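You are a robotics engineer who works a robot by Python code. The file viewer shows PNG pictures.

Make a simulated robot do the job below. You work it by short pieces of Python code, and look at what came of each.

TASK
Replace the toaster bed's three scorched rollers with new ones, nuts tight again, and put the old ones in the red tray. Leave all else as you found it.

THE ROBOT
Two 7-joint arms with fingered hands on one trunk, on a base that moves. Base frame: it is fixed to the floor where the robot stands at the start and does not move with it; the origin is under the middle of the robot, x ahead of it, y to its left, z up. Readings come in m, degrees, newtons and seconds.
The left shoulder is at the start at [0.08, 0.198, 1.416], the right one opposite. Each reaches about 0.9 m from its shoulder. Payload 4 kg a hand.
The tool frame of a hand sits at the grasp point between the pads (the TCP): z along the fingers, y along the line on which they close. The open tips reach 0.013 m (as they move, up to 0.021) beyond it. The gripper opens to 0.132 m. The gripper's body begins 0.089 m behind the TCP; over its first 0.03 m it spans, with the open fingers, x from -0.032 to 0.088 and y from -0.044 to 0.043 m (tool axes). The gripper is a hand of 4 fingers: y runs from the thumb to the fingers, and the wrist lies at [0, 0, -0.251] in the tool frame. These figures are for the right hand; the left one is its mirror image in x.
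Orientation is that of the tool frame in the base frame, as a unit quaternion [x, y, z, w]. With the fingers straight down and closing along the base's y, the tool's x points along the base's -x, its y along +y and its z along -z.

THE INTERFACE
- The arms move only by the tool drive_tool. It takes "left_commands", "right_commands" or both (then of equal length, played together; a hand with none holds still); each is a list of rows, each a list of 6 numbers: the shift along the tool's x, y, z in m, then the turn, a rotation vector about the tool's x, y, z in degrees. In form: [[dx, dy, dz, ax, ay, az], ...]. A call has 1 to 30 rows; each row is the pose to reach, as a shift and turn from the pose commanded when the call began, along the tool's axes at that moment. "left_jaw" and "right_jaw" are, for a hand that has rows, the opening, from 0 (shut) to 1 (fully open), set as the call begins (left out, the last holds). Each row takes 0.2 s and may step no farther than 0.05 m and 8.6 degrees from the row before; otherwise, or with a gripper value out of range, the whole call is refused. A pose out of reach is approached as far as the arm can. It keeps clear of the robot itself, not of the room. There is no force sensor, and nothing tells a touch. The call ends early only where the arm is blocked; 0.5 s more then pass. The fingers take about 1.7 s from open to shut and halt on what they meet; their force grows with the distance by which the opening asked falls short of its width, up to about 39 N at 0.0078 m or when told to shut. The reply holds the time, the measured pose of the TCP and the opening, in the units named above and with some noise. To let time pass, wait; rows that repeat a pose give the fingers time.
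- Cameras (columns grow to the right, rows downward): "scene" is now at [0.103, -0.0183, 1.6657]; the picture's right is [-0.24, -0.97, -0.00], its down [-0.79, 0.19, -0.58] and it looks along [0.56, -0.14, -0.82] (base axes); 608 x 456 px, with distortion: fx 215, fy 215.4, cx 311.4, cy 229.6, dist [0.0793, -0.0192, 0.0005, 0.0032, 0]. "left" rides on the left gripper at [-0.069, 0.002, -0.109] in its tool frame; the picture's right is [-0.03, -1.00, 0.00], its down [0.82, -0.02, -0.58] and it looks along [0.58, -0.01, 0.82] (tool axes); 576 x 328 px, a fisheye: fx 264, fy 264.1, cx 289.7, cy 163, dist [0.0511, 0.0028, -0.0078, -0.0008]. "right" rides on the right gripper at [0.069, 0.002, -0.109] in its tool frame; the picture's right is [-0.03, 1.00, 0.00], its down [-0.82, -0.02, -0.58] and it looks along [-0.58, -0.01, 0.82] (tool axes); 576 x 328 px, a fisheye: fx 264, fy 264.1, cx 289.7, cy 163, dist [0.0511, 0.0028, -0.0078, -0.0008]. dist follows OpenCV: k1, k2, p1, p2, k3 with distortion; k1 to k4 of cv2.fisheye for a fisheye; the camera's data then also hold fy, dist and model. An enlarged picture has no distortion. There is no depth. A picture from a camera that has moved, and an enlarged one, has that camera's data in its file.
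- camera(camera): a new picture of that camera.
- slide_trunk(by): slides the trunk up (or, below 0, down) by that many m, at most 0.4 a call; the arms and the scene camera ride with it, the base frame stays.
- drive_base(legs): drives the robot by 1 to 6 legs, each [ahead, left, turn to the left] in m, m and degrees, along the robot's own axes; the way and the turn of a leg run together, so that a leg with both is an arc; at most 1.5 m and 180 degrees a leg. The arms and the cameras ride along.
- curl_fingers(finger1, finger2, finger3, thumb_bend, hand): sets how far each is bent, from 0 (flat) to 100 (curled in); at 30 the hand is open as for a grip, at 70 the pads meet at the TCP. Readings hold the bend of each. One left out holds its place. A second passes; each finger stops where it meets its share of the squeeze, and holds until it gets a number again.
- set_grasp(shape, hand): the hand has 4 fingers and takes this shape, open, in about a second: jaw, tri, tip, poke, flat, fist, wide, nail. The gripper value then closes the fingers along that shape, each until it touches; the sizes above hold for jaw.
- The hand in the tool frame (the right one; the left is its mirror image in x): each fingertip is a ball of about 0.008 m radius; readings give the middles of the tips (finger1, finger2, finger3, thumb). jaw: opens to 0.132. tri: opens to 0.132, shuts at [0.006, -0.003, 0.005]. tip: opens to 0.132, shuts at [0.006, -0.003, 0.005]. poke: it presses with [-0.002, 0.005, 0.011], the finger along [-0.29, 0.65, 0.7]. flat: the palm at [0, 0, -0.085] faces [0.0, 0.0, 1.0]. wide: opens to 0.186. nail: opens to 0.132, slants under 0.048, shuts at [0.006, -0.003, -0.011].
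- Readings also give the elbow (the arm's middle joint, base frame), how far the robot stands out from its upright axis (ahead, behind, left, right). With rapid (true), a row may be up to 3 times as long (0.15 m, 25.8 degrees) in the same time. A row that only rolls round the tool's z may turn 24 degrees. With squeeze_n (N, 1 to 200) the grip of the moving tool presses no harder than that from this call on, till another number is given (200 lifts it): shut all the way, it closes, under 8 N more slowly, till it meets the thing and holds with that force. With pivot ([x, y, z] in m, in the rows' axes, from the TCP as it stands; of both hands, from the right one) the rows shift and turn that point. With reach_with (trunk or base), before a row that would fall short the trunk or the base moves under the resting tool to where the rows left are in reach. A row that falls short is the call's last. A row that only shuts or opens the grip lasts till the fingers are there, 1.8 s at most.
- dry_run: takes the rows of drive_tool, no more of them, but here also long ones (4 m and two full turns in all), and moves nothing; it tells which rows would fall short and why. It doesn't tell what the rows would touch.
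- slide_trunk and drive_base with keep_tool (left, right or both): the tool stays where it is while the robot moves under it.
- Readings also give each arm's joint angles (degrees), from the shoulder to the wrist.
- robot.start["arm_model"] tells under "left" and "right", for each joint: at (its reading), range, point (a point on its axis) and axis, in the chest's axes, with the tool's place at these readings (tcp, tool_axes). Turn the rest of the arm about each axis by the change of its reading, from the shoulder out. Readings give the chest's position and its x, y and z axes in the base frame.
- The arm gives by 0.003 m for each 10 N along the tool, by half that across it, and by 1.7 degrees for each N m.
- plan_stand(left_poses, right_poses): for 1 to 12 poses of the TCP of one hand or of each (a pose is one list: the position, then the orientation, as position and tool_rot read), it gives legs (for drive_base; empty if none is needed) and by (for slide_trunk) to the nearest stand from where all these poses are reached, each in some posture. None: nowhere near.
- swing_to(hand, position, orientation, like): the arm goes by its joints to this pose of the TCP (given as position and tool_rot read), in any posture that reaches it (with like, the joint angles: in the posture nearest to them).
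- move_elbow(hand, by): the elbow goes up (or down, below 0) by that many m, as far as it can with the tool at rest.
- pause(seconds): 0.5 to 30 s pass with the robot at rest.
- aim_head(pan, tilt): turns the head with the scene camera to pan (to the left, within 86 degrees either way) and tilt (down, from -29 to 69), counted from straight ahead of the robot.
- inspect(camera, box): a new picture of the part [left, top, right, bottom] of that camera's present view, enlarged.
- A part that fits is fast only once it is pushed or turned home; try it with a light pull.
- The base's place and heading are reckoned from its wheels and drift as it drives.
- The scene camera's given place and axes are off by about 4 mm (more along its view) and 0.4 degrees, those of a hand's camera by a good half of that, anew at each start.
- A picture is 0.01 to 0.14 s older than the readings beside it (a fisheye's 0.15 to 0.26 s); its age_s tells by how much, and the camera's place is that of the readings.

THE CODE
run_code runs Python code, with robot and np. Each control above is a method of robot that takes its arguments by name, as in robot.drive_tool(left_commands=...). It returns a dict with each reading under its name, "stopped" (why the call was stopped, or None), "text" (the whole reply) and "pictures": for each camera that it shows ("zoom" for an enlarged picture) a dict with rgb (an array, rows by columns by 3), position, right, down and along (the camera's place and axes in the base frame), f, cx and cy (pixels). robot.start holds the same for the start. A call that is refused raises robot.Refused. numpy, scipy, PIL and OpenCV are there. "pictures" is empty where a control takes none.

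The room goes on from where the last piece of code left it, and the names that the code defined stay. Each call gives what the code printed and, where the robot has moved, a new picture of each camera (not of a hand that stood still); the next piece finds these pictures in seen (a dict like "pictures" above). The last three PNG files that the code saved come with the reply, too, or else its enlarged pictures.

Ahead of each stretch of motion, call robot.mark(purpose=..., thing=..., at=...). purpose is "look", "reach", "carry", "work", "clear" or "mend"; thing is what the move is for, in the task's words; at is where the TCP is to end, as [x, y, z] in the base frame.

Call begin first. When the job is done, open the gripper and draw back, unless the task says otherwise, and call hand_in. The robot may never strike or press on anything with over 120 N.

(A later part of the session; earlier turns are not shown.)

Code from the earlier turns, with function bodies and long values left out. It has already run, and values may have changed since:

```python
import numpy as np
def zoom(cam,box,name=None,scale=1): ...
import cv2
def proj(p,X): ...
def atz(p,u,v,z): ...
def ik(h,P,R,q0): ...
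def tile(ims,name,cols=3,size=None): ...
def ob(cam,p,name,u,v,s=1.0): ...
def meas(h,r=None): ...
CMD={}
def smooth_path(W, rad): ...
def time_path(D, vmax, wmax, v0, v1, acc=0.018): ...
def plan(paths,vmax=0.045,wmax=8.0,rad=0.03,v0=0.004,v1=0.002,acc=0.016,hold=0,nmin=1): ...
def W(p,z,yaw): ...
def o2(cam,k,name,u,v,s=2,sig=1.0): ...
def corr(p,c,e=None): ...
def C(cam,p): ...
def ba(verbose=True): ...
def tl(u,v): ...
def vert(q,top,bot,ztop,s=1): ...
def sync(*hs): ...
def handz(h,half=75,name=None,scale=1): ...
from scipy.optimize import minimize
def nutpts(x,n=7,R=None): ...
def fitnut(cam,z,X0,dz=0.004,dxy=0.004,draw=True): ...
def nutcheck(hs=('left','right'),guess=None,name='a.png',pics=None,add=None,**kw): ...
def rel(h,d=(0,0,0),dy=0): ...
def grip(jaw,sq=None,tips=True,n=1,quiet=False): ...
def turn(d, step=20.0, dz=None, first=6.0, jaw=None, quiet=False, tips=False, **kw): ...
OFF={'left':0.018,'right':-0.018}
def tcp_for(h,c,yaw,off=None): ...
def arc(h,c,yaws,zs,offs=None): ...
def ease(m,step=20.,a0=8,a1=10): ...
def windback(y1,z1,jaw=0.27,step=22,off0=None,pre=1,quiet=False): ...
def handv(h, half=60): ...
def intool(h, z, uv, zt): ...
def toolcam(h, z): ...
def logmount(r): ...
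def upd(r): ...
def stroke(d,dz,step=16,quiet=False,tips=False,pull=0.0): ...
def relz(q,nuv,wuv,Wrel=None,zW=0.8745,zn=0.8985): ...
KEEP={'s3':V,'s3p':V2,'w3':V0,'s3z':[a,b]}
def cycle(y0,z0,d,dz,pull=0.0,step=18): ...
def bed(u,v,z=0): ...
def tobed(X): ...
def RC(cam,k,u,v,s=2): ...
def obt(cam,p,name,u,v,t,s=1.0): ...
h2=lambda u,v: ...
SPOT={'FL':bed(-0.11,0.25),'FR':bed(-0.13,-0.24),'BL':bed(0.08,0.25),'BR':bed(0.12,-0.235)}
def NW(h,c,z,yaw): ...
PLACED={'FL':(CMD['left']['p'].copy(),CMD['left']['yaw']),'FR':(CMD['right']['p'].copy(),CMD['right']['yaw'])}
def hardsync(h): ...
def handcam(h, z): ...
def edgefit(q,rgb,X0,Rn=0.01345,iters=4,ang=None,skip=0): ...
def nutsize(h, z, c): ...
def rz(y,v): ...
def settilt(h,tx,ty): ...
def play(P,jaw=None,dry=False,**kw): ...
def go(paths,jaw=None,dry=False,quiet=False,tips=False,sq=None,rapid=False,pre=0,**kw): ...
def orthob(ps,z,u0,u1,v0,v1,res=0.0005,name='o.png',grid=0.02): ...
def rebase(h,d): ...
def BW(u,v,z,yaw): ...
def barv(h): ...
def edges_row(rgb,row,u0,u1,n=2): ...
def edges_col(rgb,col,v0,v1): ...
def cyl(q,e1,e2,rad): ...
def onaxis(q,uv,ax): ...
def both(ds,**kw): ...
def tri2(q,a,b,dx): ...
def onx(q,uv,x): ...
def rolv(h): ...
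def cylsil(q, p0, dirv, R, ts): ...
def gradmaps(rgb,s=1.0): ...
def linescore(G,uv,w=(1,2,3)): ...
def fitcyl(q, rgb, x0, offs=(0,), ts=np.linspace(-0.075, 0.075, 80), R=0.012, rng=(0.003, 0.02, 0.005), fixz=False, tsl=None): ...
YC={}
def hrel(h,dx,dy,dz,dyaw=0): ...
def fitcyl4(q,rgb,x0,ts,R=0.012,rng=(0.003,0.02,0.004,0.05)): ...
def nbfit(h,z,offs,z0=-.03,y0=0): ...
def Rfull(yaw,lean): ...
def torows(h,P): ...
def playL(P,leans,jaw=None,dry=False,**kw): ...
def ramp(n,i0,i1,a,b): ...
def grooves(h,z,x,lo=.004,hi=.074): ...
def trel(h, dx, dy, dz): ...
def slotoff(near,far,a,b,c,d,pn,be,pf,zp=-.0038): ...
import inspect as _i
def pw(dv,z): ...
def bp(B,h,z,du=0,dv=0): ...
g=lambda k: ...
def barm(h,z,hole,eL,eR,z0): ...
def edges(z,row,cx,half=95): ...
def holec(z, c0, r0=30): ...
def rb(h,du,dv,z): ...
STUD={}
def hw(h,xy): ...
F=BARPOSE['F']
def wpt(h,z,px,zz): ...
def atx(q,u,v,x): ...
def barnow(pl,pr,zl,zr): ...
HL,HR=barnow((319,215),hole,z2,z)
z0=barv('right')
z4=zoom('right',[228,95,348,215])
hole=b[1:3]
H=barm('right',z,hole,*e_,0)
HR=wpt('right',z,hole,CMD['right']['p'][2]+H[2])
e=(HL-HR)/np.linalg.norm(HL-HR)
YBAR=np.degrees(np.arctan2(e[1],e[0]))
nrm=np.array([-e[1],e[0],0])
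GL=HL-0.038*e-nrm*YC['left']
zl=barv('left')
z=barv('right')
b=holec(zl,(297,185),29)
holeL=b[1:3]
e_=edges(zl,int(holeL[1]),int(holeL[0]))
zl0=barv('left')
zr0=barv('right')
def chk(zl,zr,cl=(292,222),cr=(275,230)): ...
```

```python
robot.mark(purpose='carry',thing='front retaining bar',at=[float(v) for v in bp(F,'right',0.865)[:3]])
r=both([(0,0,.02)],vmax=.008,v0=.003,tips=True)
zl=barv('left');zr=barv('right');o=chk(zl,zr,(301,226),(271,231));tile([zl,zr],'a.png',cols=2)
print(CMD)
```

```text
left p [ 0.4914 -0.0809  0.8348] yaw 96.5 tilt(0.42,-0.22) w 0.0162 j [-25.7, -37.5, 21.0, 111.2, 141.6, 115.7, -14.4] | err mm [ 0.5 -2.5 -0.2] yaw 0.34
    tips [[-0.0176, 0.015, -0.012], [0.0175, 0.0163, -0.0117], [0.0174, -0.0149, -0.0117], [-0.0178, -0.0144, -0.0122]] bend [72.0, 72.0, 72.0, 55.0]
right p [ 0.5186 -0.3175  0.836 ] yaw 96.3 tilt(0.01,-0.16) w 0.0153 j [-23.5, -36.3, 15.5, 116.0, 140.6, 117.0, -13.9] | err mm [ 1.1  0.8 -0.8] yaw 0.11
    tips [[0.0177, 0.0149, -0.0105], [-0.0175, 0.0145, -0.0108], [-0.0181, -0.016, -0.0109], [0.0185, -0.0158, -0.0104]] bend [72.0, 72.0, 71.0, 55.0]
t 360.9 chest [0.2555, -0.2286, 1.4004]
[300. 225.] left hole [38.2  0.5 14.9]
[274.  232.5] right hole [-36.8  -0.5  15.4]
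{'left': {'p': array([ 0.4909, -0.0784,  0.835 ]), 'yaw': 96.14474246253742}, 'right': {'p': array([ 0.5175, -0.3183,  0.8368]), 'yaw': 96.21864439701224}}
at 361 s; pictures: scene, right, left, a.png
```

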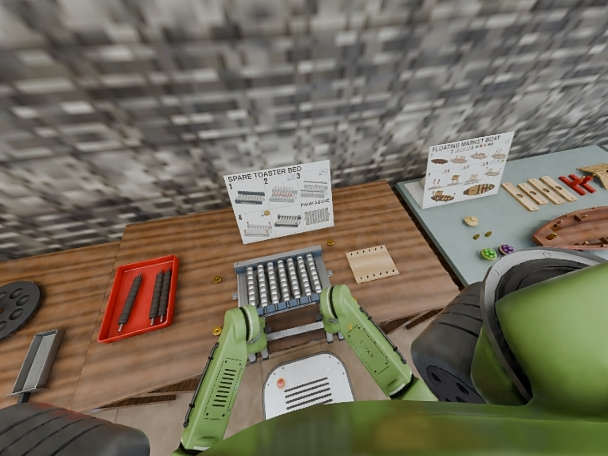

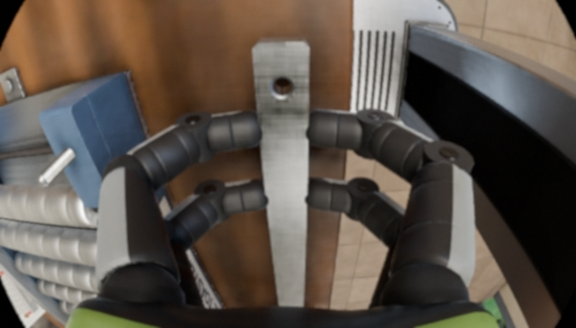

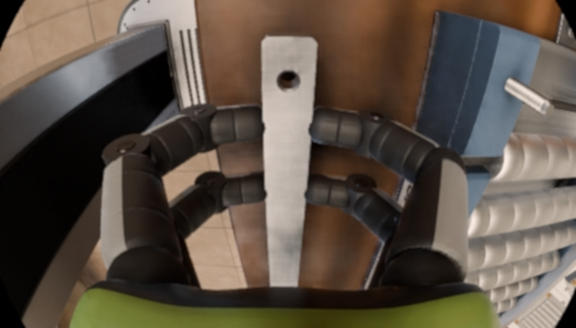

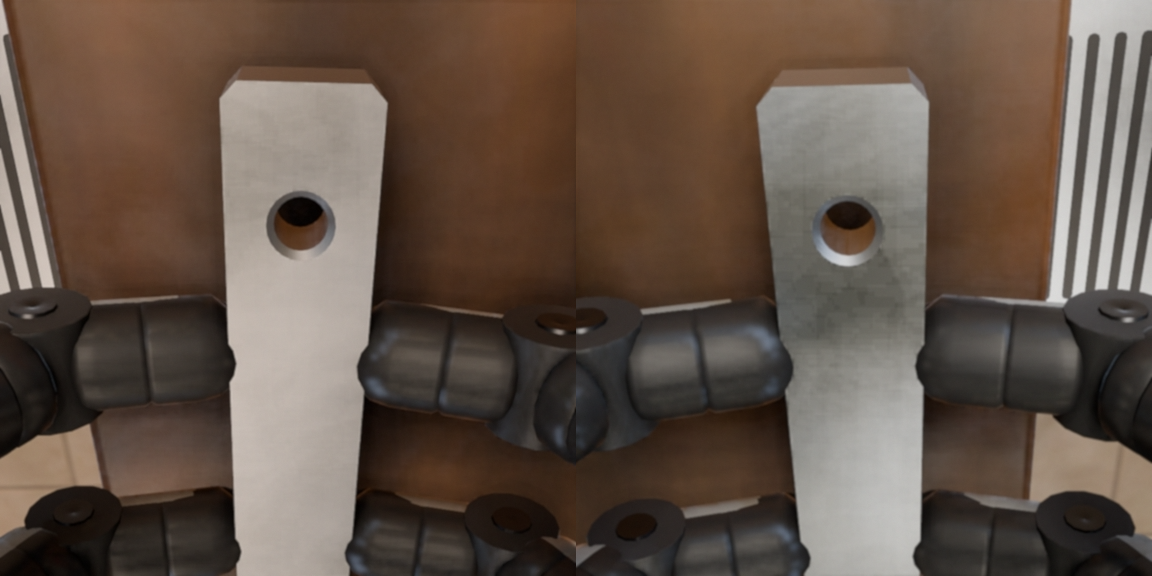

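```python
d=STUD['FL']-STUD['FR'];eS=d/np.linalg.norm(d);yS=np.degrees(np.arctan2(d[1],d[0]));mid=(STUD['FL']+STUD['FR'])/2;nS=np.array([-eS[1],eS[0]]);print(yS,np.linalg.norm(d))
D=0.2405
TLf=mid+eS*(D/2-.0006)-nS*.0005;TRf=mid-eS*(D/2+.0006)+nS*.0007
print(TLf,TRf)
paths={'left':[rb('left',0,0,.898),[*TLf,.898,yS],[*TLf,.8905,yS]],'right':[rb('right',0,0,.8995),[*TRf,.8995,yS],[*TRf,.892,yS]]}
P=plan(paths,vmax=.02,acc=.006,rad=.02,v0=.003)
print(np.round(np.linalg.norm(P['left'][:,:3]-P['right'][:,:3],axis=1)*1000,1),np.round((P['left'][:,2]-P['right'][:,2])*1000,1),np.round(np.degrees(np.arctan2(P['left'][:,1]-P['right'][:,1],P['left'][:,0]-P['right'][:,0]))-P['left'][:,3],2))
```

```text
98.53504454344889 0.3148013753749476
[ 0.5709 -0.055 ] [ 0.6054 -0.2931]
[241.3 241.3 241.3 241.3 240.8 240.7 240.7 240.7 240.6 240.5 240.5] [-2.1 -2.8 -3.9 -4.6 -2.8 -1.5 -1.5 -1.5 -1.6 -1.7 -1.5] [ 0.18  0.18  0.18  0.29  0.77  0.5   0.16 -0.12 -0.26 -0.32 -0.29]
at 361 s; pictures: none, as the robot has not moved
```

```python
def rigid(W,TLf,TRf,yS,**kw):
    # W: way of the right hand; the left follows with an offset blended by the progress in the plane
    Pr=plan({'right':W},**kw)['right'];p0=CMD['right']['p'];o0=CMD['left']['p']-p0
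    o1=np.r_[TLf-TRf,o0[2]];s=np.clip(np.linalg.norm(Pr[:,:2]-p0[:2],axis=1)/np.linalg.norm(TRf-p0[:2]),0,1)
    Pr[:,3]=CMD['right']['yaw']+(yS-CMD['right']['yaw'])*s
    Pl=np.c_[Pr[:,:3]+o0+(o1-o0)*s[:,None],CMD['left']['yaw']+(yS-CMD['left']['yaw'])*s]
    return {'left':Pl,'right':Pr}
P=rigid([rb('right',0,0,.8995),[*TRf,.8995,CMD['right']['yaw']],[*TRf,.892,CMD['right']['yaw']]],TLf,TRf,yS,vmax=.02,acc=.006,rad=.02,v0=.003)
print(np.round(np.linalg.norm(P['left'][:,:3]-P['right'][:,:3],axis=1)*1000,1),np.round(np.degrees(np.arctan2(P['left'][:,1]-P['right'][:,1],P['left'][:,0]-P['right'][:,0]))-P['left'][:,3],2))
print([tuple(np.round(tobed(p[:3])[[0,2]],3)) for p in P['left']])
r=play(P,tips=True)
zl=barv('left');zr=barv('right');tile([zl,zr],'a.png',cols=2)
try:o=chk(zl,zr,(301,226),(271,231))
except Exception as ex: print(ex)
```

```text
[241.3 241.3 241.3 241.3 241.2 241.  240.9 240.7 240.6 240.5 240.5] [ 0.18  0.18  0.18  0.17  0.11  0.02 -0.08 -0.17 -0.24 -0.28 -0.29]
[(np.float64(-0.179), np.float64(0.84)), (np.float64(-0.179), np.float64(0.851)), (np.float64(-0.179), np.float64(0.866)), (np.float64(-0.178), np.float64(0.884)), (np.float64(-0.167), np.float64(0.897)), (np.float64(-0.151), np.float64(0.898)), (np.float64(-0.134), np.float64(0.898)), (np.float64(-0.118), np.float64(0.898)), (np.float64(-0.105), np.float64(0.897)), (np.float64(-0.096), np.float64(0.895)), (np.float64(-0.096), np.float64(0.89))]
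left p [ 0.5725 -0.0557  0.891 ] yaw 98.4 tilt(0.25,-0.06) w 0.0160 j [-15.6, -29.9, 33.3, 103.0, 129.8, 134.8, -34.3] | err mm [ 1.6 -0.7  0.8] yaw -0.10
    tips [[-0.0176, 0.015, -0.012], [0.0184, 0.0151, -0.0122], [0.0174, -0.0149, -0.0117], [-0.0178, -0.0144, -0.0122]] bend [72.0, 71.0, 72.0, 55.0]
right p [ 0.6073 -0.2941  0.8904] yaw 98.4 tilt(0.09,-0.07) w 0.0149 j [-18.3, -26.1, 28.2, 105.6, 127.7, 137.5, -34.2] | err mm [ 1.9 -1.  -1.6] yaw -0.10
    tips [[0.0177, 0.0149, -0.0105], [-0.0175, 0.0145, -0.0108], [-0.0181, -0.016, -0.0109], [0.0191, -0.0147, -0.0112]] bend [72.0, 72.0, 71.0, 55.0]
t 363.6 chest [0.258, -0.2283, 1.4019]
[300.  225.5] left hole [38.1  0.5 14.6]
[272.5 229. ] right hole [-39.9  -0.4  23.1]
at 364 s; pictures: scene, right, left, a.png
```

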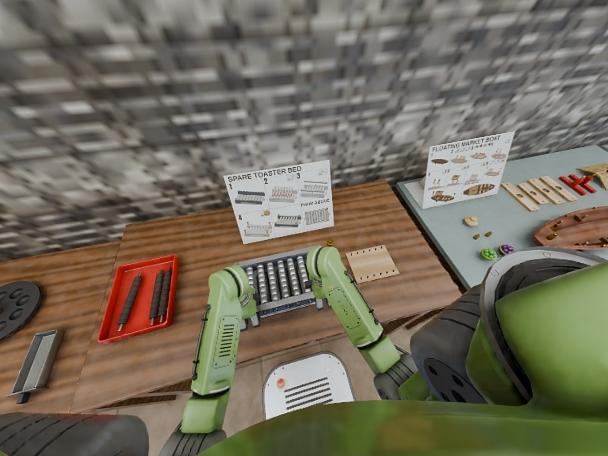

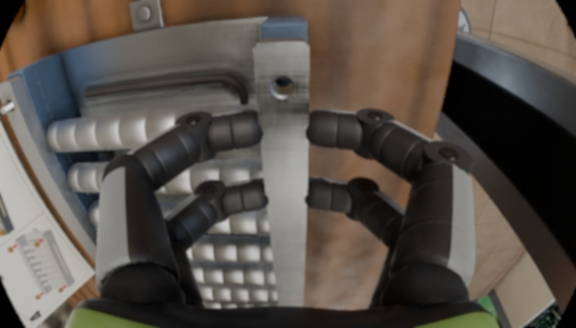

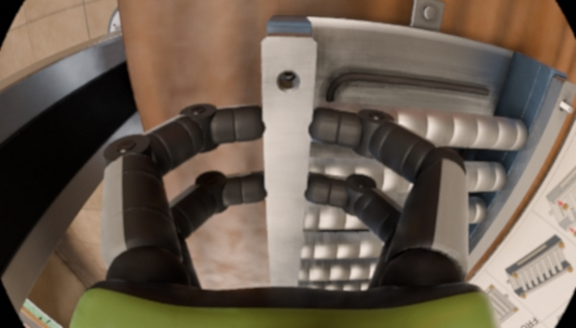

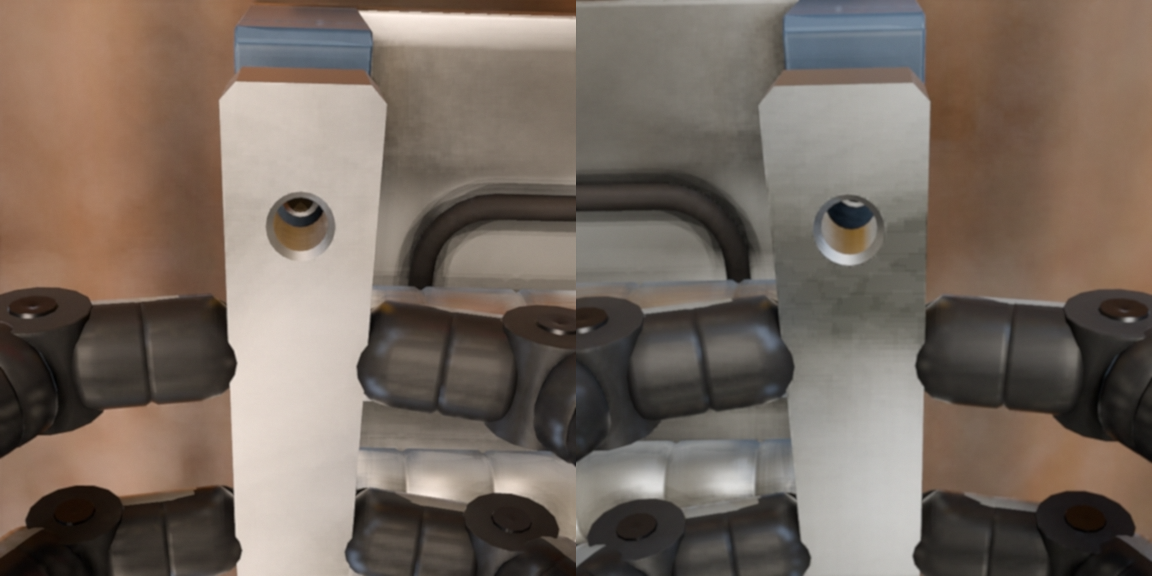

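```python
r=go({'left':[rb('left',0,-.0008,.886),rb('left',0,-.0008,.8625)],'right':[rb('right',-.0003,-.0008,.8875),rb('right',-.0003,-.0008,.864)]},vmax=.006,rad=.003,tips=True)
zl=barv('left');zr=barv('right');tile([zl,zr]+g(KEEP['fb1']),'a.png',cols=2)
```

```text
left p [ 0.5722 -0.0567  0.8648] yaw 98.4 tilt(0.34,-0.14) w 0.0161 j [-15.6, -28.0, 28.8, 101.6, 134.4, 128.0, -29.7] | err mm [ 1.2 -0.9  2.3] yaw -0.10
    tips [[-0.0176, 0.015, -0.012], [0.0182, 0.016, -0.0119], [0.0174, -0.0149, -0.0117], [-0.0178, -0.0144, -0.0122]] bend [72.0, 71.0, 72.0, 55.0]
right p [ 0.6078 -0.2941  0.8669] yaw 98.6 tilt(0.32,0.02) w 0.0152 j [-18.2, -24.3, 23.7, 104.3, 132.7, 130.1, -29.3] | err mm [ 2.6 -0.2  2.9] yaw 0.06
    tips [[0.0177, 0.0149, -0.0105], [-0.0175, 0.0145, -0.0108], [-0.0181, -0.016, -0.0109], [0.0191, -0.0147, -0.0112]] bend [72.0, 72.0, 71.0, 55.0]
t 365.0 chest [0.2558, -0.2304, 1.4018]
at 365 s; pictures: scene, right, left, a.png
```

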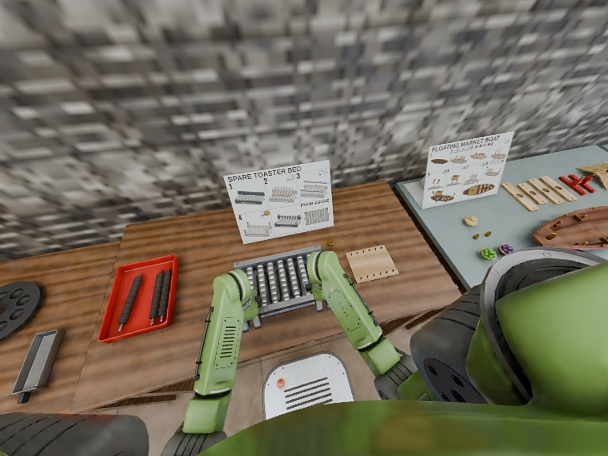

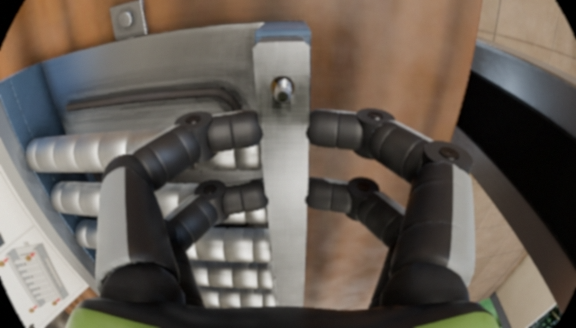

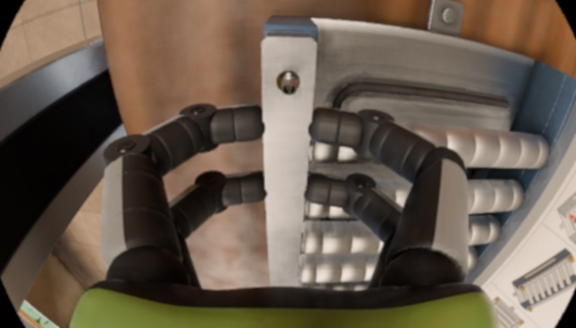

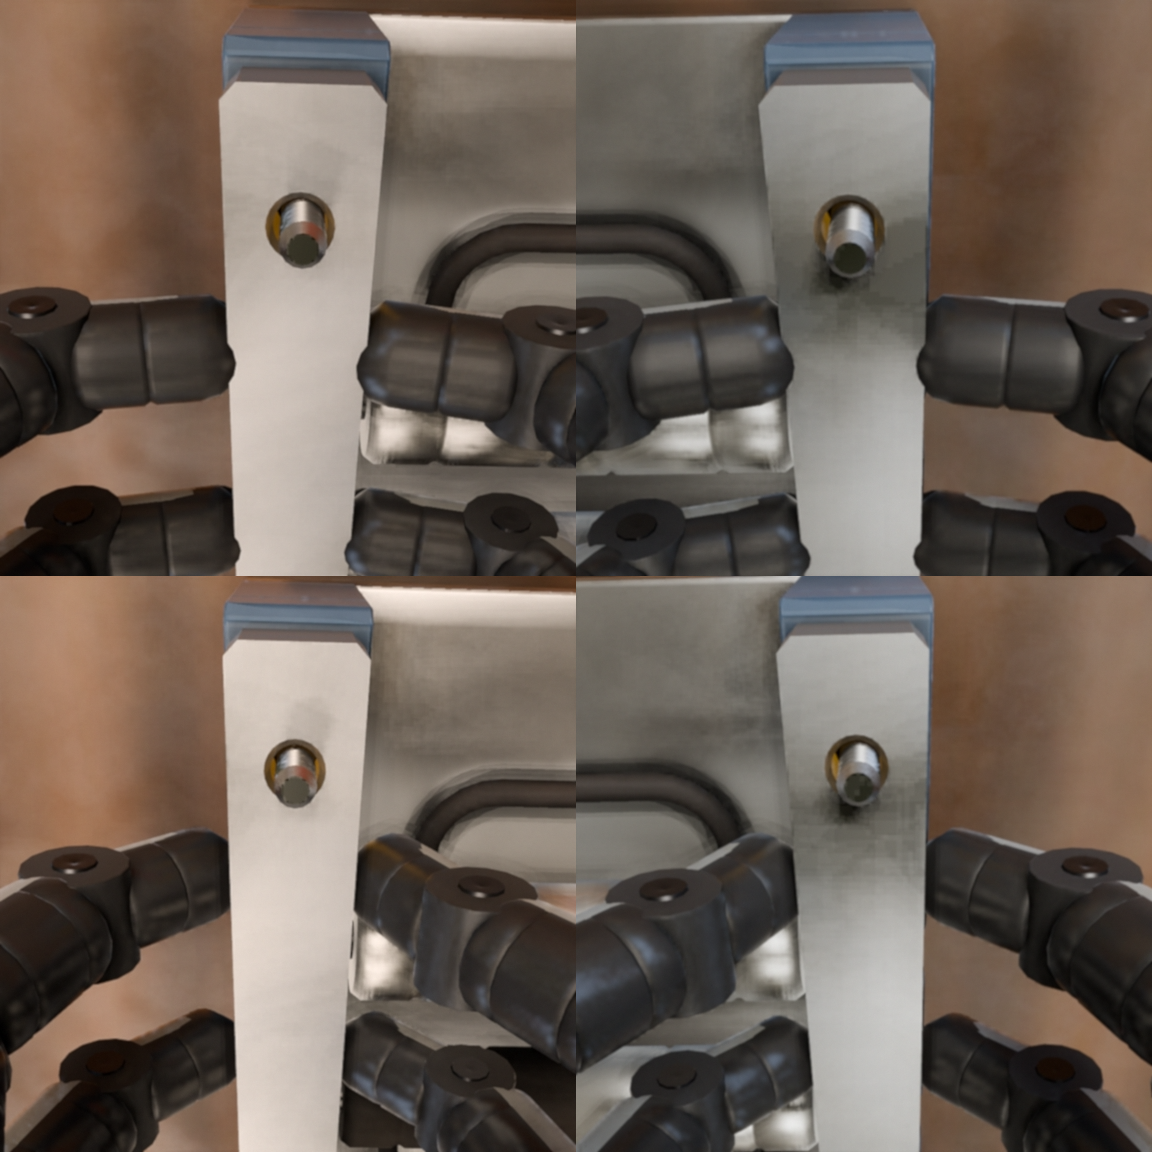

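```python
STUD['FL2']=hw('left',(.0383,.0002));STUD['FR2']=hw('right',(-.0367,-.0004));print(STUD)
print(OFF,PLACED)
paths={'left':[rb('left',0,0,.905),NW('left',SPOT['FL'],.905,98),NW('left',SPOT['FL'],.885,98)],'right':[rb('right',0,0,.905),NW('right',SPOT['FR'],.905,98),NW('right',SPOT['FR'],.885,98)]}
go(paths,dry=True,rad=.015)
```

```text
{'BL': array([0.7544, 0.0086]), 'BR': array([ 0.7997, -0.3019]), 'FL': array([ 0.5648, -0.0178]), 'FR': array([ 0.6115, -0.3291]), 'FL2': array([ 0.5651, -0.018 ]), 'FR2': array([ 0.611 , -0.3301])}
{'left': 0.018, 'right': -0.018} {'FL': (array([0.5363, 0.0884, 0.836 ]), 98.0), 'FR': (array([ 0.5915, -0.4351,  0.836 ]), 98.0), 'BL': (array([0.7235, 0.1173, 0.8369]), 98), 'BR': (array([ 0.8521, -0.3898,  0.8376]), 98)}
7 rows: every row is in reach
left fingertips at the last pose, as now bent (base frame): [[0.517, 0.103, 0.897], [0.523, 0.067, 0.897], [0.553, 0.072, 0.897], [0.548, 0.107, 0.897]]
right fingertips at the last pose, as now bent (base frame): [[0.579, -0.455, 0.896], [0.574, -0.419, 0.896], [0.605, -0.415, 0.896], [0.609, -0.452, 0.896]]
at 365 s; pictures: scene
```

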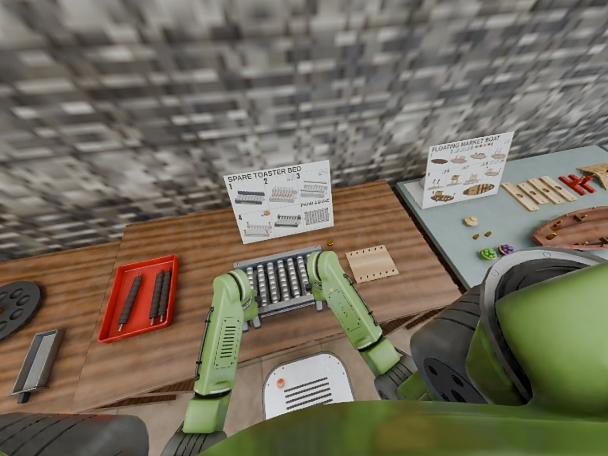

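```python
robot.mark(purpose='clear',thing='front retaining bar',at=[float(v) for v in rel('right',(0,0,.002))[:3]])
r=play({h:np.array([rel(h),rel(h,(0,0,.001)),rel(h,(0,0,.002))]) for h in('left','right')},{'left':.24,'right':.24},quiet=True)
zl=barv('left');zr=barv('right')
robot.mark(purpose='reach',thing='front nuts',at=[float(v) for v in NW('right',SPOT['FR'],.838,98)[:3]])
paths={'left':[rb('left',0,0,.905),NW('left',SPOT['FL'],.905,98),NW('left',SPOT['FL'],.875,98)],'right':[rb('right',0,0,.905),NW('right',SPOT['FR'],.905,98),NW('right',SPOT['FR'],.875,98)]}
r=go(paths,rad=.015)
try: r=robot.set_grasp(shape='jaw',hand='both')
except robot.Refused as ex:
    print(ex);r=robot.set_grasp(shape='jaw',hand='left');r=robot.set_grasp(shape='jaw',hand='right')
print(r['left_shape'],r['right_shape'],r['time_s'])
NV={h:handv(h) for h in('left','right')}
tile([zl,zr,NV['left'],NV['right']],'a.png',cols=2)
```

```text
left p [0.5375 0.0878 0.8753] yaw 97.9 tilt(0.17,-0.15) w 0.0313 j [17.6, -33.7, 35.3, 101.1, 134.2, 128.6, -63.8] | err mm [ 1.2 -0.6  0.3] yaw -0.13
right p [ 0.5934 -0.436   0.8744] yaw 98.1 tilt(0.23,0.26) w 0.0317 j [14.0, -34.5, 28.8, 108.7, 133.8, 129.2, -60.4] | err mm [ 1.9 -0.9 -0.6] yaw 0.11
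t 369.1 chest [0.2568, -0.2275, 1.4015]
no such shape or hand
jaw jaw 370.9
at 371 s; pictures: scene, right, left, a.png
```

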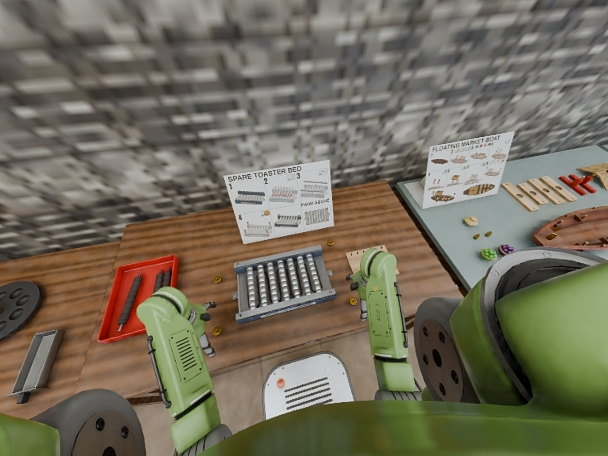

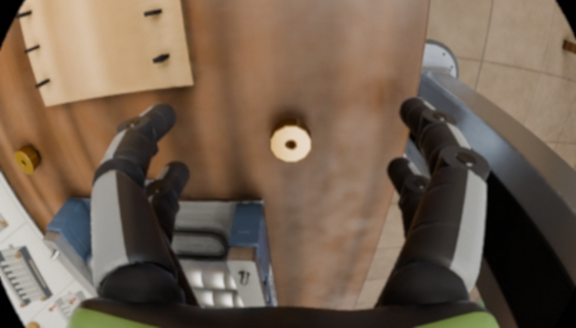

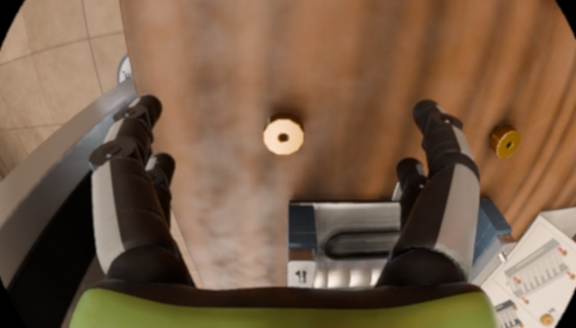

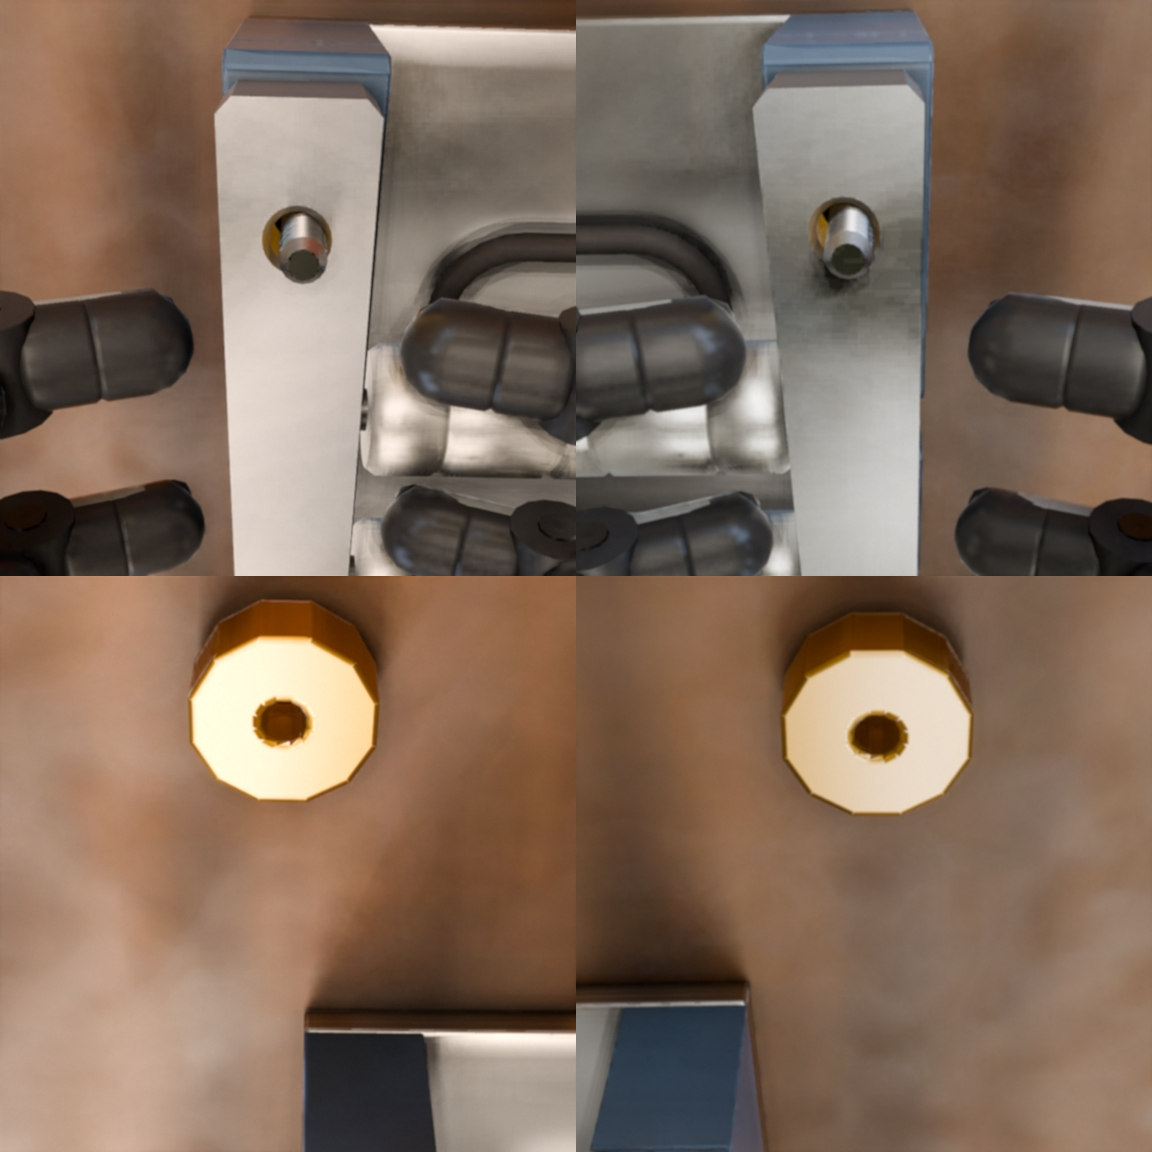

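```python
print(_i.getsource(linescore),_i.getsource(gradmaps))
def nutpts(x,ks=range(12),n=8,AF=.0267):
    R=AF/2/np.cos(np.pi/12);out=[]
    for k in ks:
        a0=np.radians(x[3]+15+30*k);a1=a0+np.radians(30);t=np.linspace(.1,.9,n)[:,None]
        out.append(np.array(x[:3])+R*((1-t)*np.array([np.cos(a0),np.sin(a0),0])+t*np.array([np.cos(a1),np.sin(a1),0])))
    return out
def nutfit(h,z,px,z0,name=None,fixz=False,rng=(.0012,.0012,.003,15),AF=.0267):
    q=handcam(h,z);G=gradmaps(z['rgb'],1.2);Gc=gradmaps(z['rgb'],3.0);X=atz(q,*px,z0)
    def full(y):
        P_=atz(q,*px,z0+y[2]);return np.array([P_[0]+y[0],P_[1]+y[1],z0+y[2],y[3]])
    def sc(y,G): return -np.mean([min(linescore(G,proj(q,S)),12) for S in nutpts(full(y),AF=AF)])
    r_=np.random.default_rng(0);rng=np.array(rng)*[1,1,0 if fixz else 1,1]
    cs=sorted([(sc(y,Gc),tuple(y)) for y in r_.uniform(-1,1,(250,4))*rng])[:3];best=None;s_=np.array([.0005,.0005,0 if fixz else .002,5])
    for _,y in cs:
        y=np.array(y);r=minimize(lambda w:sc(y+w*s_,G),np.zeros(4),method='Nelder-Mead',options=dict(initial_simplex=np.r_[np.zeros((1,4)),np.eye(4)*.5],xatol=.02,fatol=1e-3))
        if best is None or r.fun<best[0]: best=(r.fun,y+r.x*s_)
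    x=full(best[1]);x[3]=(x[3]+15)%30-15;im=z['rgb'].copy()
    for S in nutpts(x,AF=AF):
        for u,v in proj(q,S)[::2]: cv2.circle(im,(int(round(u)),int(round(v))),1,(0,255,0),-1)
    print(h,'nut xyz mm',np.round(x[:3]*1000,1),'flats %.1f deg'%x[3],'score %.1f'%-best[0]);return x,im
xl,il=nutfit('left',NV['left'],(283,145),-.037);xr,ir=nutfit('right',NV['right'],(302,160),-.037)
tile([il,ir],'a.png')
```

```text
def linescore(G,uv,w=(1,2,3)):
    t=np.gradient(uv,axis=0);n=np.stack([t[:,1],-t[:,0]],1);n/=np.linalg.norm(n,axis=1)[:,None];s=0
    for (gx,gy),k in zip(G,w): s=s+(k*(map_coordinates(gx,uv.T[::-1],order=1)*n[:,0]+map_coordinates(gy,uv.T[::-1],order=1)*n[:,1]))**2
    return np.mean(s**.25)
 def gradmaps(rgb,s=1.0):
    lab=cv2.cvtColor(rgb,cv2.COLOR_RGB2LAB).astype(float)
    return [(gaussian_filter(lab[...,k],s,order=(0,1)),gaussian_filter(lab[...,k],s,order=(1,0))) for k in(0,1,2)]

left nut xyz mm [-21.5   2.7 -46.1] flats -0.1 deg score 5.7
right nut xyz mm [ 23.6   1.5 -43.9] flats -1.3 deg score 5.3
at 371 s; pictures: a.png
```

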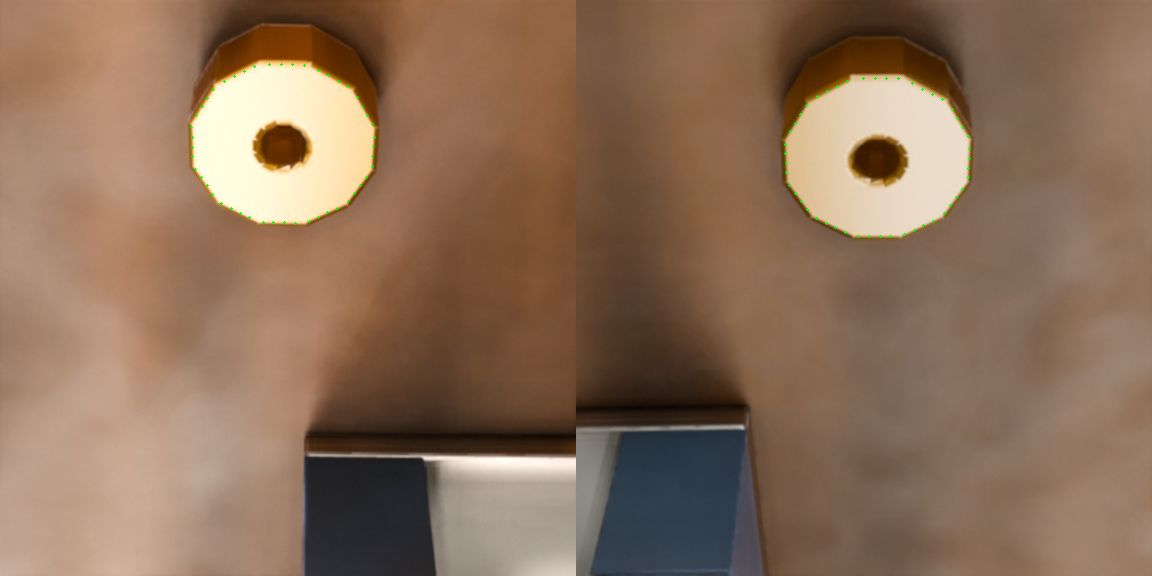

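```python
AFT=.0254
xl,il=nutfit('left',NV['left'],(283,145),-.038,AF=AFT);xr,ir=nutfit('right',NV['right'],(302,160),-.037,AF=AFT)
def tonut(h,x,z,turn=True):
    c=hw(h,x[:2]);y=CMD[h]['yaw']+(x[3] if turn else 0);n=rz(y,(0,YC[h]));return NW(h,c-np.array(n[:2]),z,y)
W={'left':tonut('left',xl,.8392),'right':tonut('right',xr,.8395)};print(W)
r=go({h:[W[h][:2]+[.862,W[h][3]],W[h]] for h in W},jaw={'left':.27,'right':.27},pre=3,rad=.01,tips=True)
NV={h:handv(h) for h in('left','right')}
xl,il=nutfit('left',NV['left'],(292,312),-.002,AF=AFT,rng=(.002,.002,.002,5));xr,ir=nutfit('right',NV['right'],(288,315),-.002,AF=AFT,rng=(.002,.002,.002,5))
tile([il,ir],'a.png')
```

```text
left nut xyz mm [-17.1   2.6 -38.5] flats -0.2 deg score 5.7
right nut xyz mm [ 19.1   1.5 -36.4] flats -1.3 deg score 5.3
{'left': [np.float64(0.5344987147375311), np.float64(0.08902587924257105), 0.8392, np.float64(97.83852938445806)], 'right': [np.float64(0.5891852218602301), np.float64(-0.43432538723077807), 0.8395, np.float64(96.69041375002085)]}
left p [0.5351 0.089  0.8394] yaw 98.0 tilt(0.17,-0.15) w 0.0358 j [18.0, -31.2, 29.6, 98.6, 139.7, 119.4, -58.6] | err mm [ 0.6 -0.   0.2] yaw 0.11
    tips [[-0.0174, 0.0257, 0.0053], [0.0186, 0.0247, 0.0058], [0.018, -0.0262, 0.0051], [-0.0192, -0.0258, 0.0046]] bend [59.0, 59.0, 59.0, 59.0]
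right p [ 0.5895 -0.4336  0.839 ] yaw 96.6 tilt(-0.01,0.16) w 0.0356 j [13.6, -32.4, 23.3, 106.3, 139.2, 120.0, -53.1] | err mm [ 0.3  0.7 -0.5] yaw -0.04
    tips [[0.0187, 0.0261, 0.0049], [-0.0181, 0.0247, 0.0046], [-0.0187, -0.0259, 0.0052], [0.0173, -0.0264, 0.0047]] bend [59.0, 59.0, 59.0, 59.0]
t 374.5 chest [0.2565, -0.2275, 1.4015]
left nut xyz mm [-18.9  -0.1  -3.4] flats -0.0 deg score 5.2
right nut xyz mm [17.6 -0.9 -2.5] flats 0.2 deg score 5.1
at 375 s; pictures: scene, right, left, a.png
```

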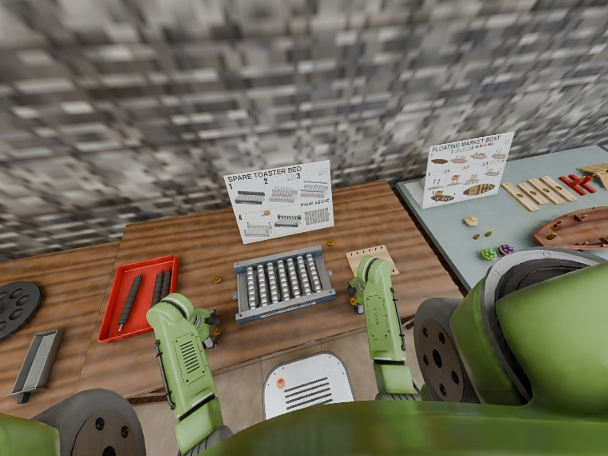

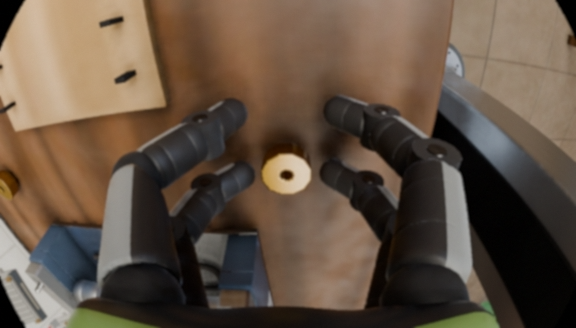

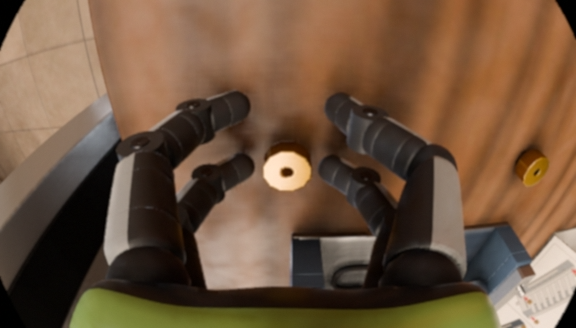

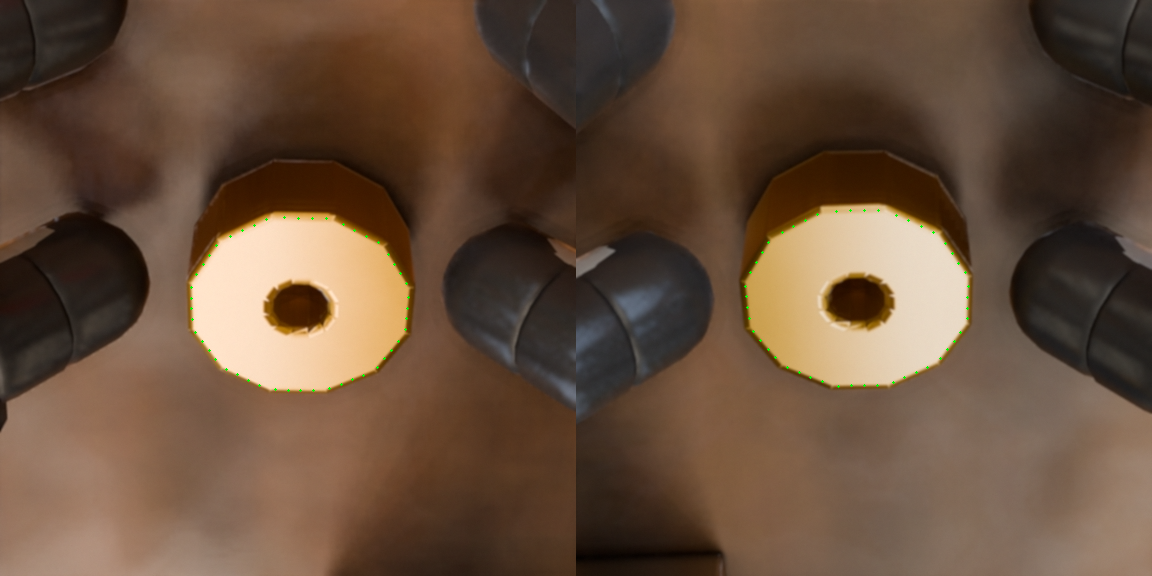

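```python
w={'left':hrel('left',-.0006,-.0009,-.0025),'right':hrel('right',-.0003,-.0007,-.0022)}
r=play({h:np.array([w[h]]*2) for h in w},quiet=True)
r=grip({'left':0,'right':0},sq=200,n=5)
NV={h:handv(h) for h in('left','right')}
xl,il=nutfit('left',NV['left'],(295,318),-.001,AF=AFT,rng=(.002,.002,.002,5));xr,ir=nutfit('right',NV['right'],(286,315),-.001,AF=AFT,rng=(.002,.002,.002,5))
tile([il,ir],'a.png')
```

```text
left p [0.5373 0.0871 0.8372] yaw 97.9 tilt(0.17,-0.15) w 0.0093 j [17.7, -31.0, 29.2, 98.3, 140.0, 118.8, -58.0] | err mm [ 1.8 -1.5  0.5] yaw 0.03
    tips [[-0.0181, 0.0038, 0.0037], [0.0171, 0.0177, 0.004], [0.0183, -0.0185, 0.0044], [-0.0184, -0.0037, 0.003]] bend [72.0, 65.0, 65.0, 71.0]
right p [ 0.5895 -0.4341  0.8365] yaw 96.6 tilt(-0.01,0.16) w 0.0062 j [13.6, -32.0, 22.9, 105.8, 139.7, 119.2, -52.7] | err mm [-0.4  0.4 -0.8] yaw -0.04
    tips [[0.0176, 0.006, 0.0046], [-0.0181, 0.0159, 0.0035], [-0.0177, -0.0198, 0.0043], [0.0173, -0.0018, 0.0028]] bend [71.0, 66.0, 64.0, 72.0]
t 381.2 chest [0.2568, -0.2274, 1.4015]
left nut xyz mm [-18.7   0.7  -0. ] flats -0.5 deg score 5.3
right nut xyz mm [17.4 -2.   2.6] flats -0.3 deg score 4.9
at 382 s; pictures: scene, right, left, a.png
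```

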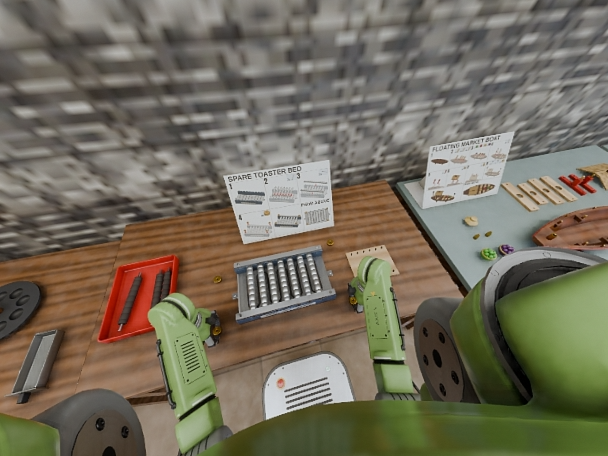

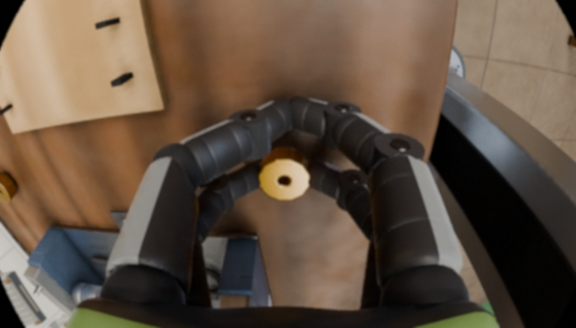

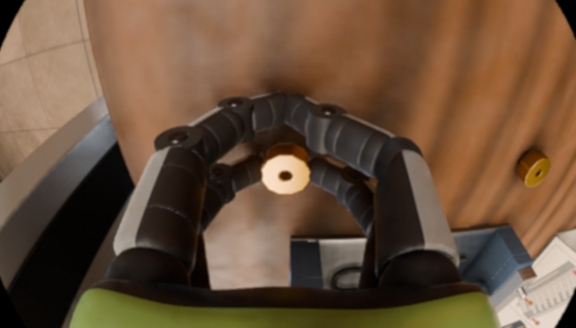

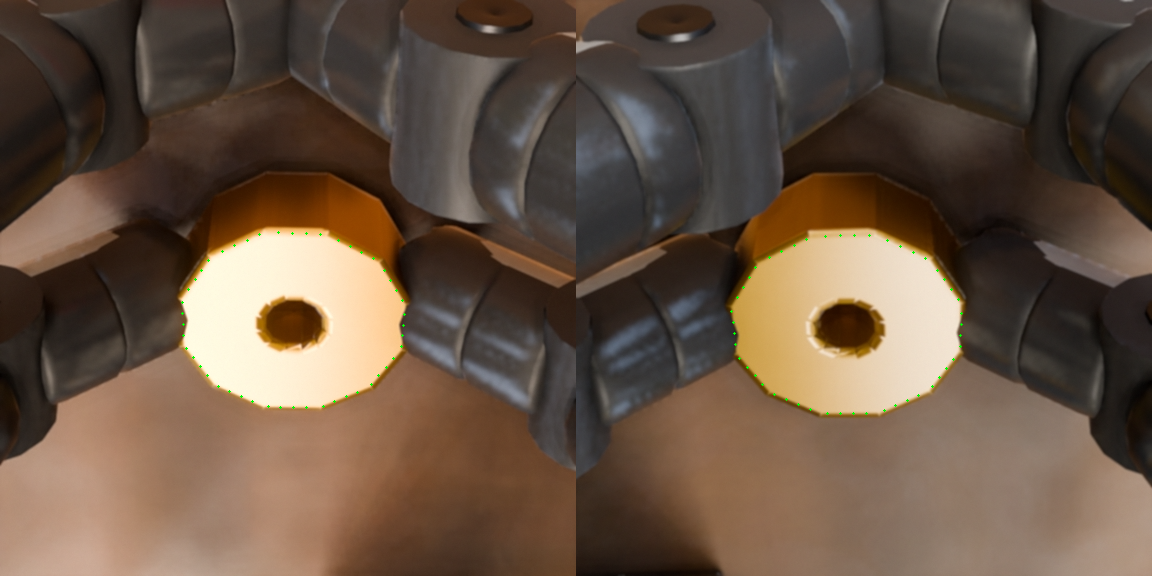

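```python
NH={'left':xl[:2].copy(),'right':xr[:2].copy()}   # the nut in the hand
def tcpn(h,c,yaw): d=rz(yaw,NH[h]);return np.array(c[:2])-np.array(d[:2])
ss=lambda t:(lambda s:s*s*(3-2*s))(np.clip(t,0,1))
def carryn(h,c1,z1,y1,n=14,tz=(0,.5),tl=(.25,.95),ty=(.08,1)):
    t=np.arange(1,n+1)/n;c0=hw(h,NH[h]);z0=CMD[h]['p'][2];y0=CMD[h]['yaw'];f=lambda a:ss((t-a[0])/(a[1]-a[0]))
    s=np.clip((t-ty[0])/(ty[1]-ty[0]),0,1);fy=.5*s+.5*ss(s)
    return np.array([list(tcpn(h,c0+(np.array(c1[:2])-c0)*a,y0+(y1-y0)*b))+[z0+(z1-z0)*c,y0+(y1-y0)*b] for a,b,c in zip(f(tl),fy,f(tz))])
CF={'left':(STUD['FL']+STUD['FL2'])/2,'right':(STUD['FR']+STUD['FR2'])/2}
P={'left':carryn('left',CF['left'],.932,298),'right':carryn('right',CF['right'],.932,226)}
for a,b in zip(P['left'],P['right']): print(np.round(tobed(a[:3]),3),round(a[3]),np.round(tobed(b[:3]),3),round(b[3]))
play(P,dry=True)
```

```text
[-0.111  0.268  0.842] 98 [-0.132 -0.257  0.843] 97
[-0.113  0.268  0.856] 106 [-0.13  -0.257  0.856] 102
[-0.117  0.267  0.874] 118 [-0.127 -0.257  0.875] 110
[-0.121  0.265  0.894] 133 [-0.124 -0.256  0.895] 119
[-0.125  0.256  0.913] 150 [-0.119 -0.25   0.913] 130
[-0.126  0.242  0.927] 168 [-0.113 -0.24   0.927] 142
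[-0.126  0.224  0.932] 187 [-0.106 -0.227  0.932] 154
[-0.123  0.204  0.932] 206 [-0.099 -0.211  0.932] 167
[-0.118  0.185  0.932] 226 [-0.092 -0.195  0.932] 179
[-0.112  0.168  0.932] 244 [-0.087 -0.18   0.932] 191
[-0.105  0.154  0.932] 261 [-0.083 -0.166  0.932] 202
[-0.099  0.144  0.932] 276 [-0.08  -0.155  0.932] 212
[-0.094  0.14   0.932] 289 [-0.08  -0.149  0.932] 220
[-0.091  0.141  0.932] 298 [-0.08  -0.147  0.932] 226
14 rows: every row is in reach
left fingertips at the last pose, as now bent (base frame): [[0.585, -0.049, 0.928], [0.58, -0.011, 0.928], [0.548, -0.028, 0.928], [0.578, -0.053, 0.929]]
right fingertips at the last pose, as now bent (base frame): [[0.642, -0.31, 0.928], [0.624, -0.342, 0.928], [0.598, -0.317, 0.928], [0.636, -0.304, 0.929]]
at 384 s; pictures: scene
```

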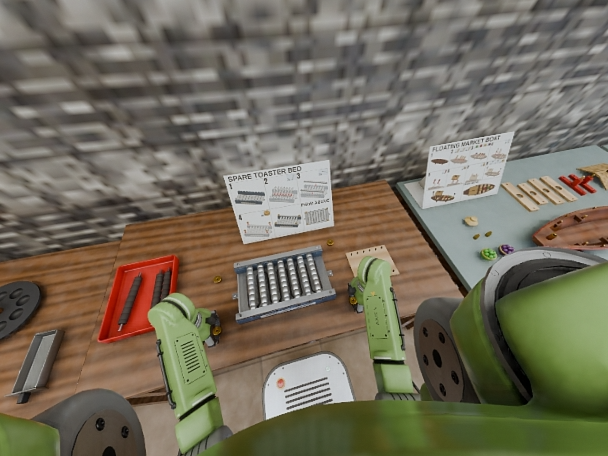

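```python
P={'left':carryn('left',CF['left'],.914,298,n=16,tz=(0,.38),tl=(.15,.72),ty=(.2,1)),'right':carryn('right',CF['right'],.93,226,n=16)}
P['left'][:,2]+=0.016*ss((np.arange(1,17)/16-.5)/.45)
for a in P['left']: print(np.round(tobed(a[:3]),3),round(a[3]),end='; ')
robot.mark(purpose='carry',thing='front nuts',at=[float(v) for v in P['right'][-1][:2]]+[0.904])
r=play(P,rapid=True,tips=True)
NV={h:handv(h) for h in('left','right')}
SV={h:zoom(h,{'left':[235,95,335,195],'right':[238,99,338,199]}[h]) for h in('left','right')}
tile([NV['left'],NV['right'],SV['left'],SV['right']],'a.png',cols=2)
```

```text
[-0.111  0.268  0.842] 98; [-0.111  0.268  0.856] 98; [-0.111  0.267  0.875] 98; [-0.112  0.261  0.893] 105; [-0.114  0.25   0.908] 117; [-0.116  0.234  0.914] 132; [-0.118  0.216  0.914] 149; [-0.119  0.196  0.914] 167; [-0.118  0.177  0.915] 186; [-0.116  0.16   0.917] 206; [-0.112  0.149  0.92 ] 225; [-0.108  0.144  0.923] 244; [-0.103  0.141  0.926] 261; [-0.098  0.14   0.929] 276; [-0.094  0.14   0.93 ] 288; [-0.091  0.141  0.93 ] 298; left p [ 0.5732 -0.0356  0.9289] yaw -61.8 tilt(0.37,0.18) w 0.0093 j [-11.5, -15.9, 11.4, 122.7, 106.3, 163.1, 138.0] | err mm [ 0.1 -0.9 -1.1] yaw 0.25
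    tips [[-0.0181, 0.0038, 0.0037], [0.0171, 0.0177, 0.004], [0.0183, -0.0185, 0.0044], [-0.0184, -0.0037, 0.003]] bend [72.0, 65.0, 65.0, 71.0]
right p [ 0.6263 -0.3186  0.9297] yaw -133.9 tilt(-0.36,-0.03) w 0.0062 j [-11.5, -41.9, 60.7, 87.9, 128.8, 136.2, -167.6] | err mm [ 1.5 -0.1 -0.3] yaw 0.05
    tips [[0.0176, 0.006, 0.0046], [-0.0181, 0.0159, 0.0035], [-0.0177, -0.0198, 0.0043], [0.0173, -0.0018, 0.0028]] bend [71.0, 66.0, 64.0, 72.0]
t 388.0 chest [0.2573, -0.2274, 1.4012]
at 389 s; pictures: scene, right, left, a.png
```

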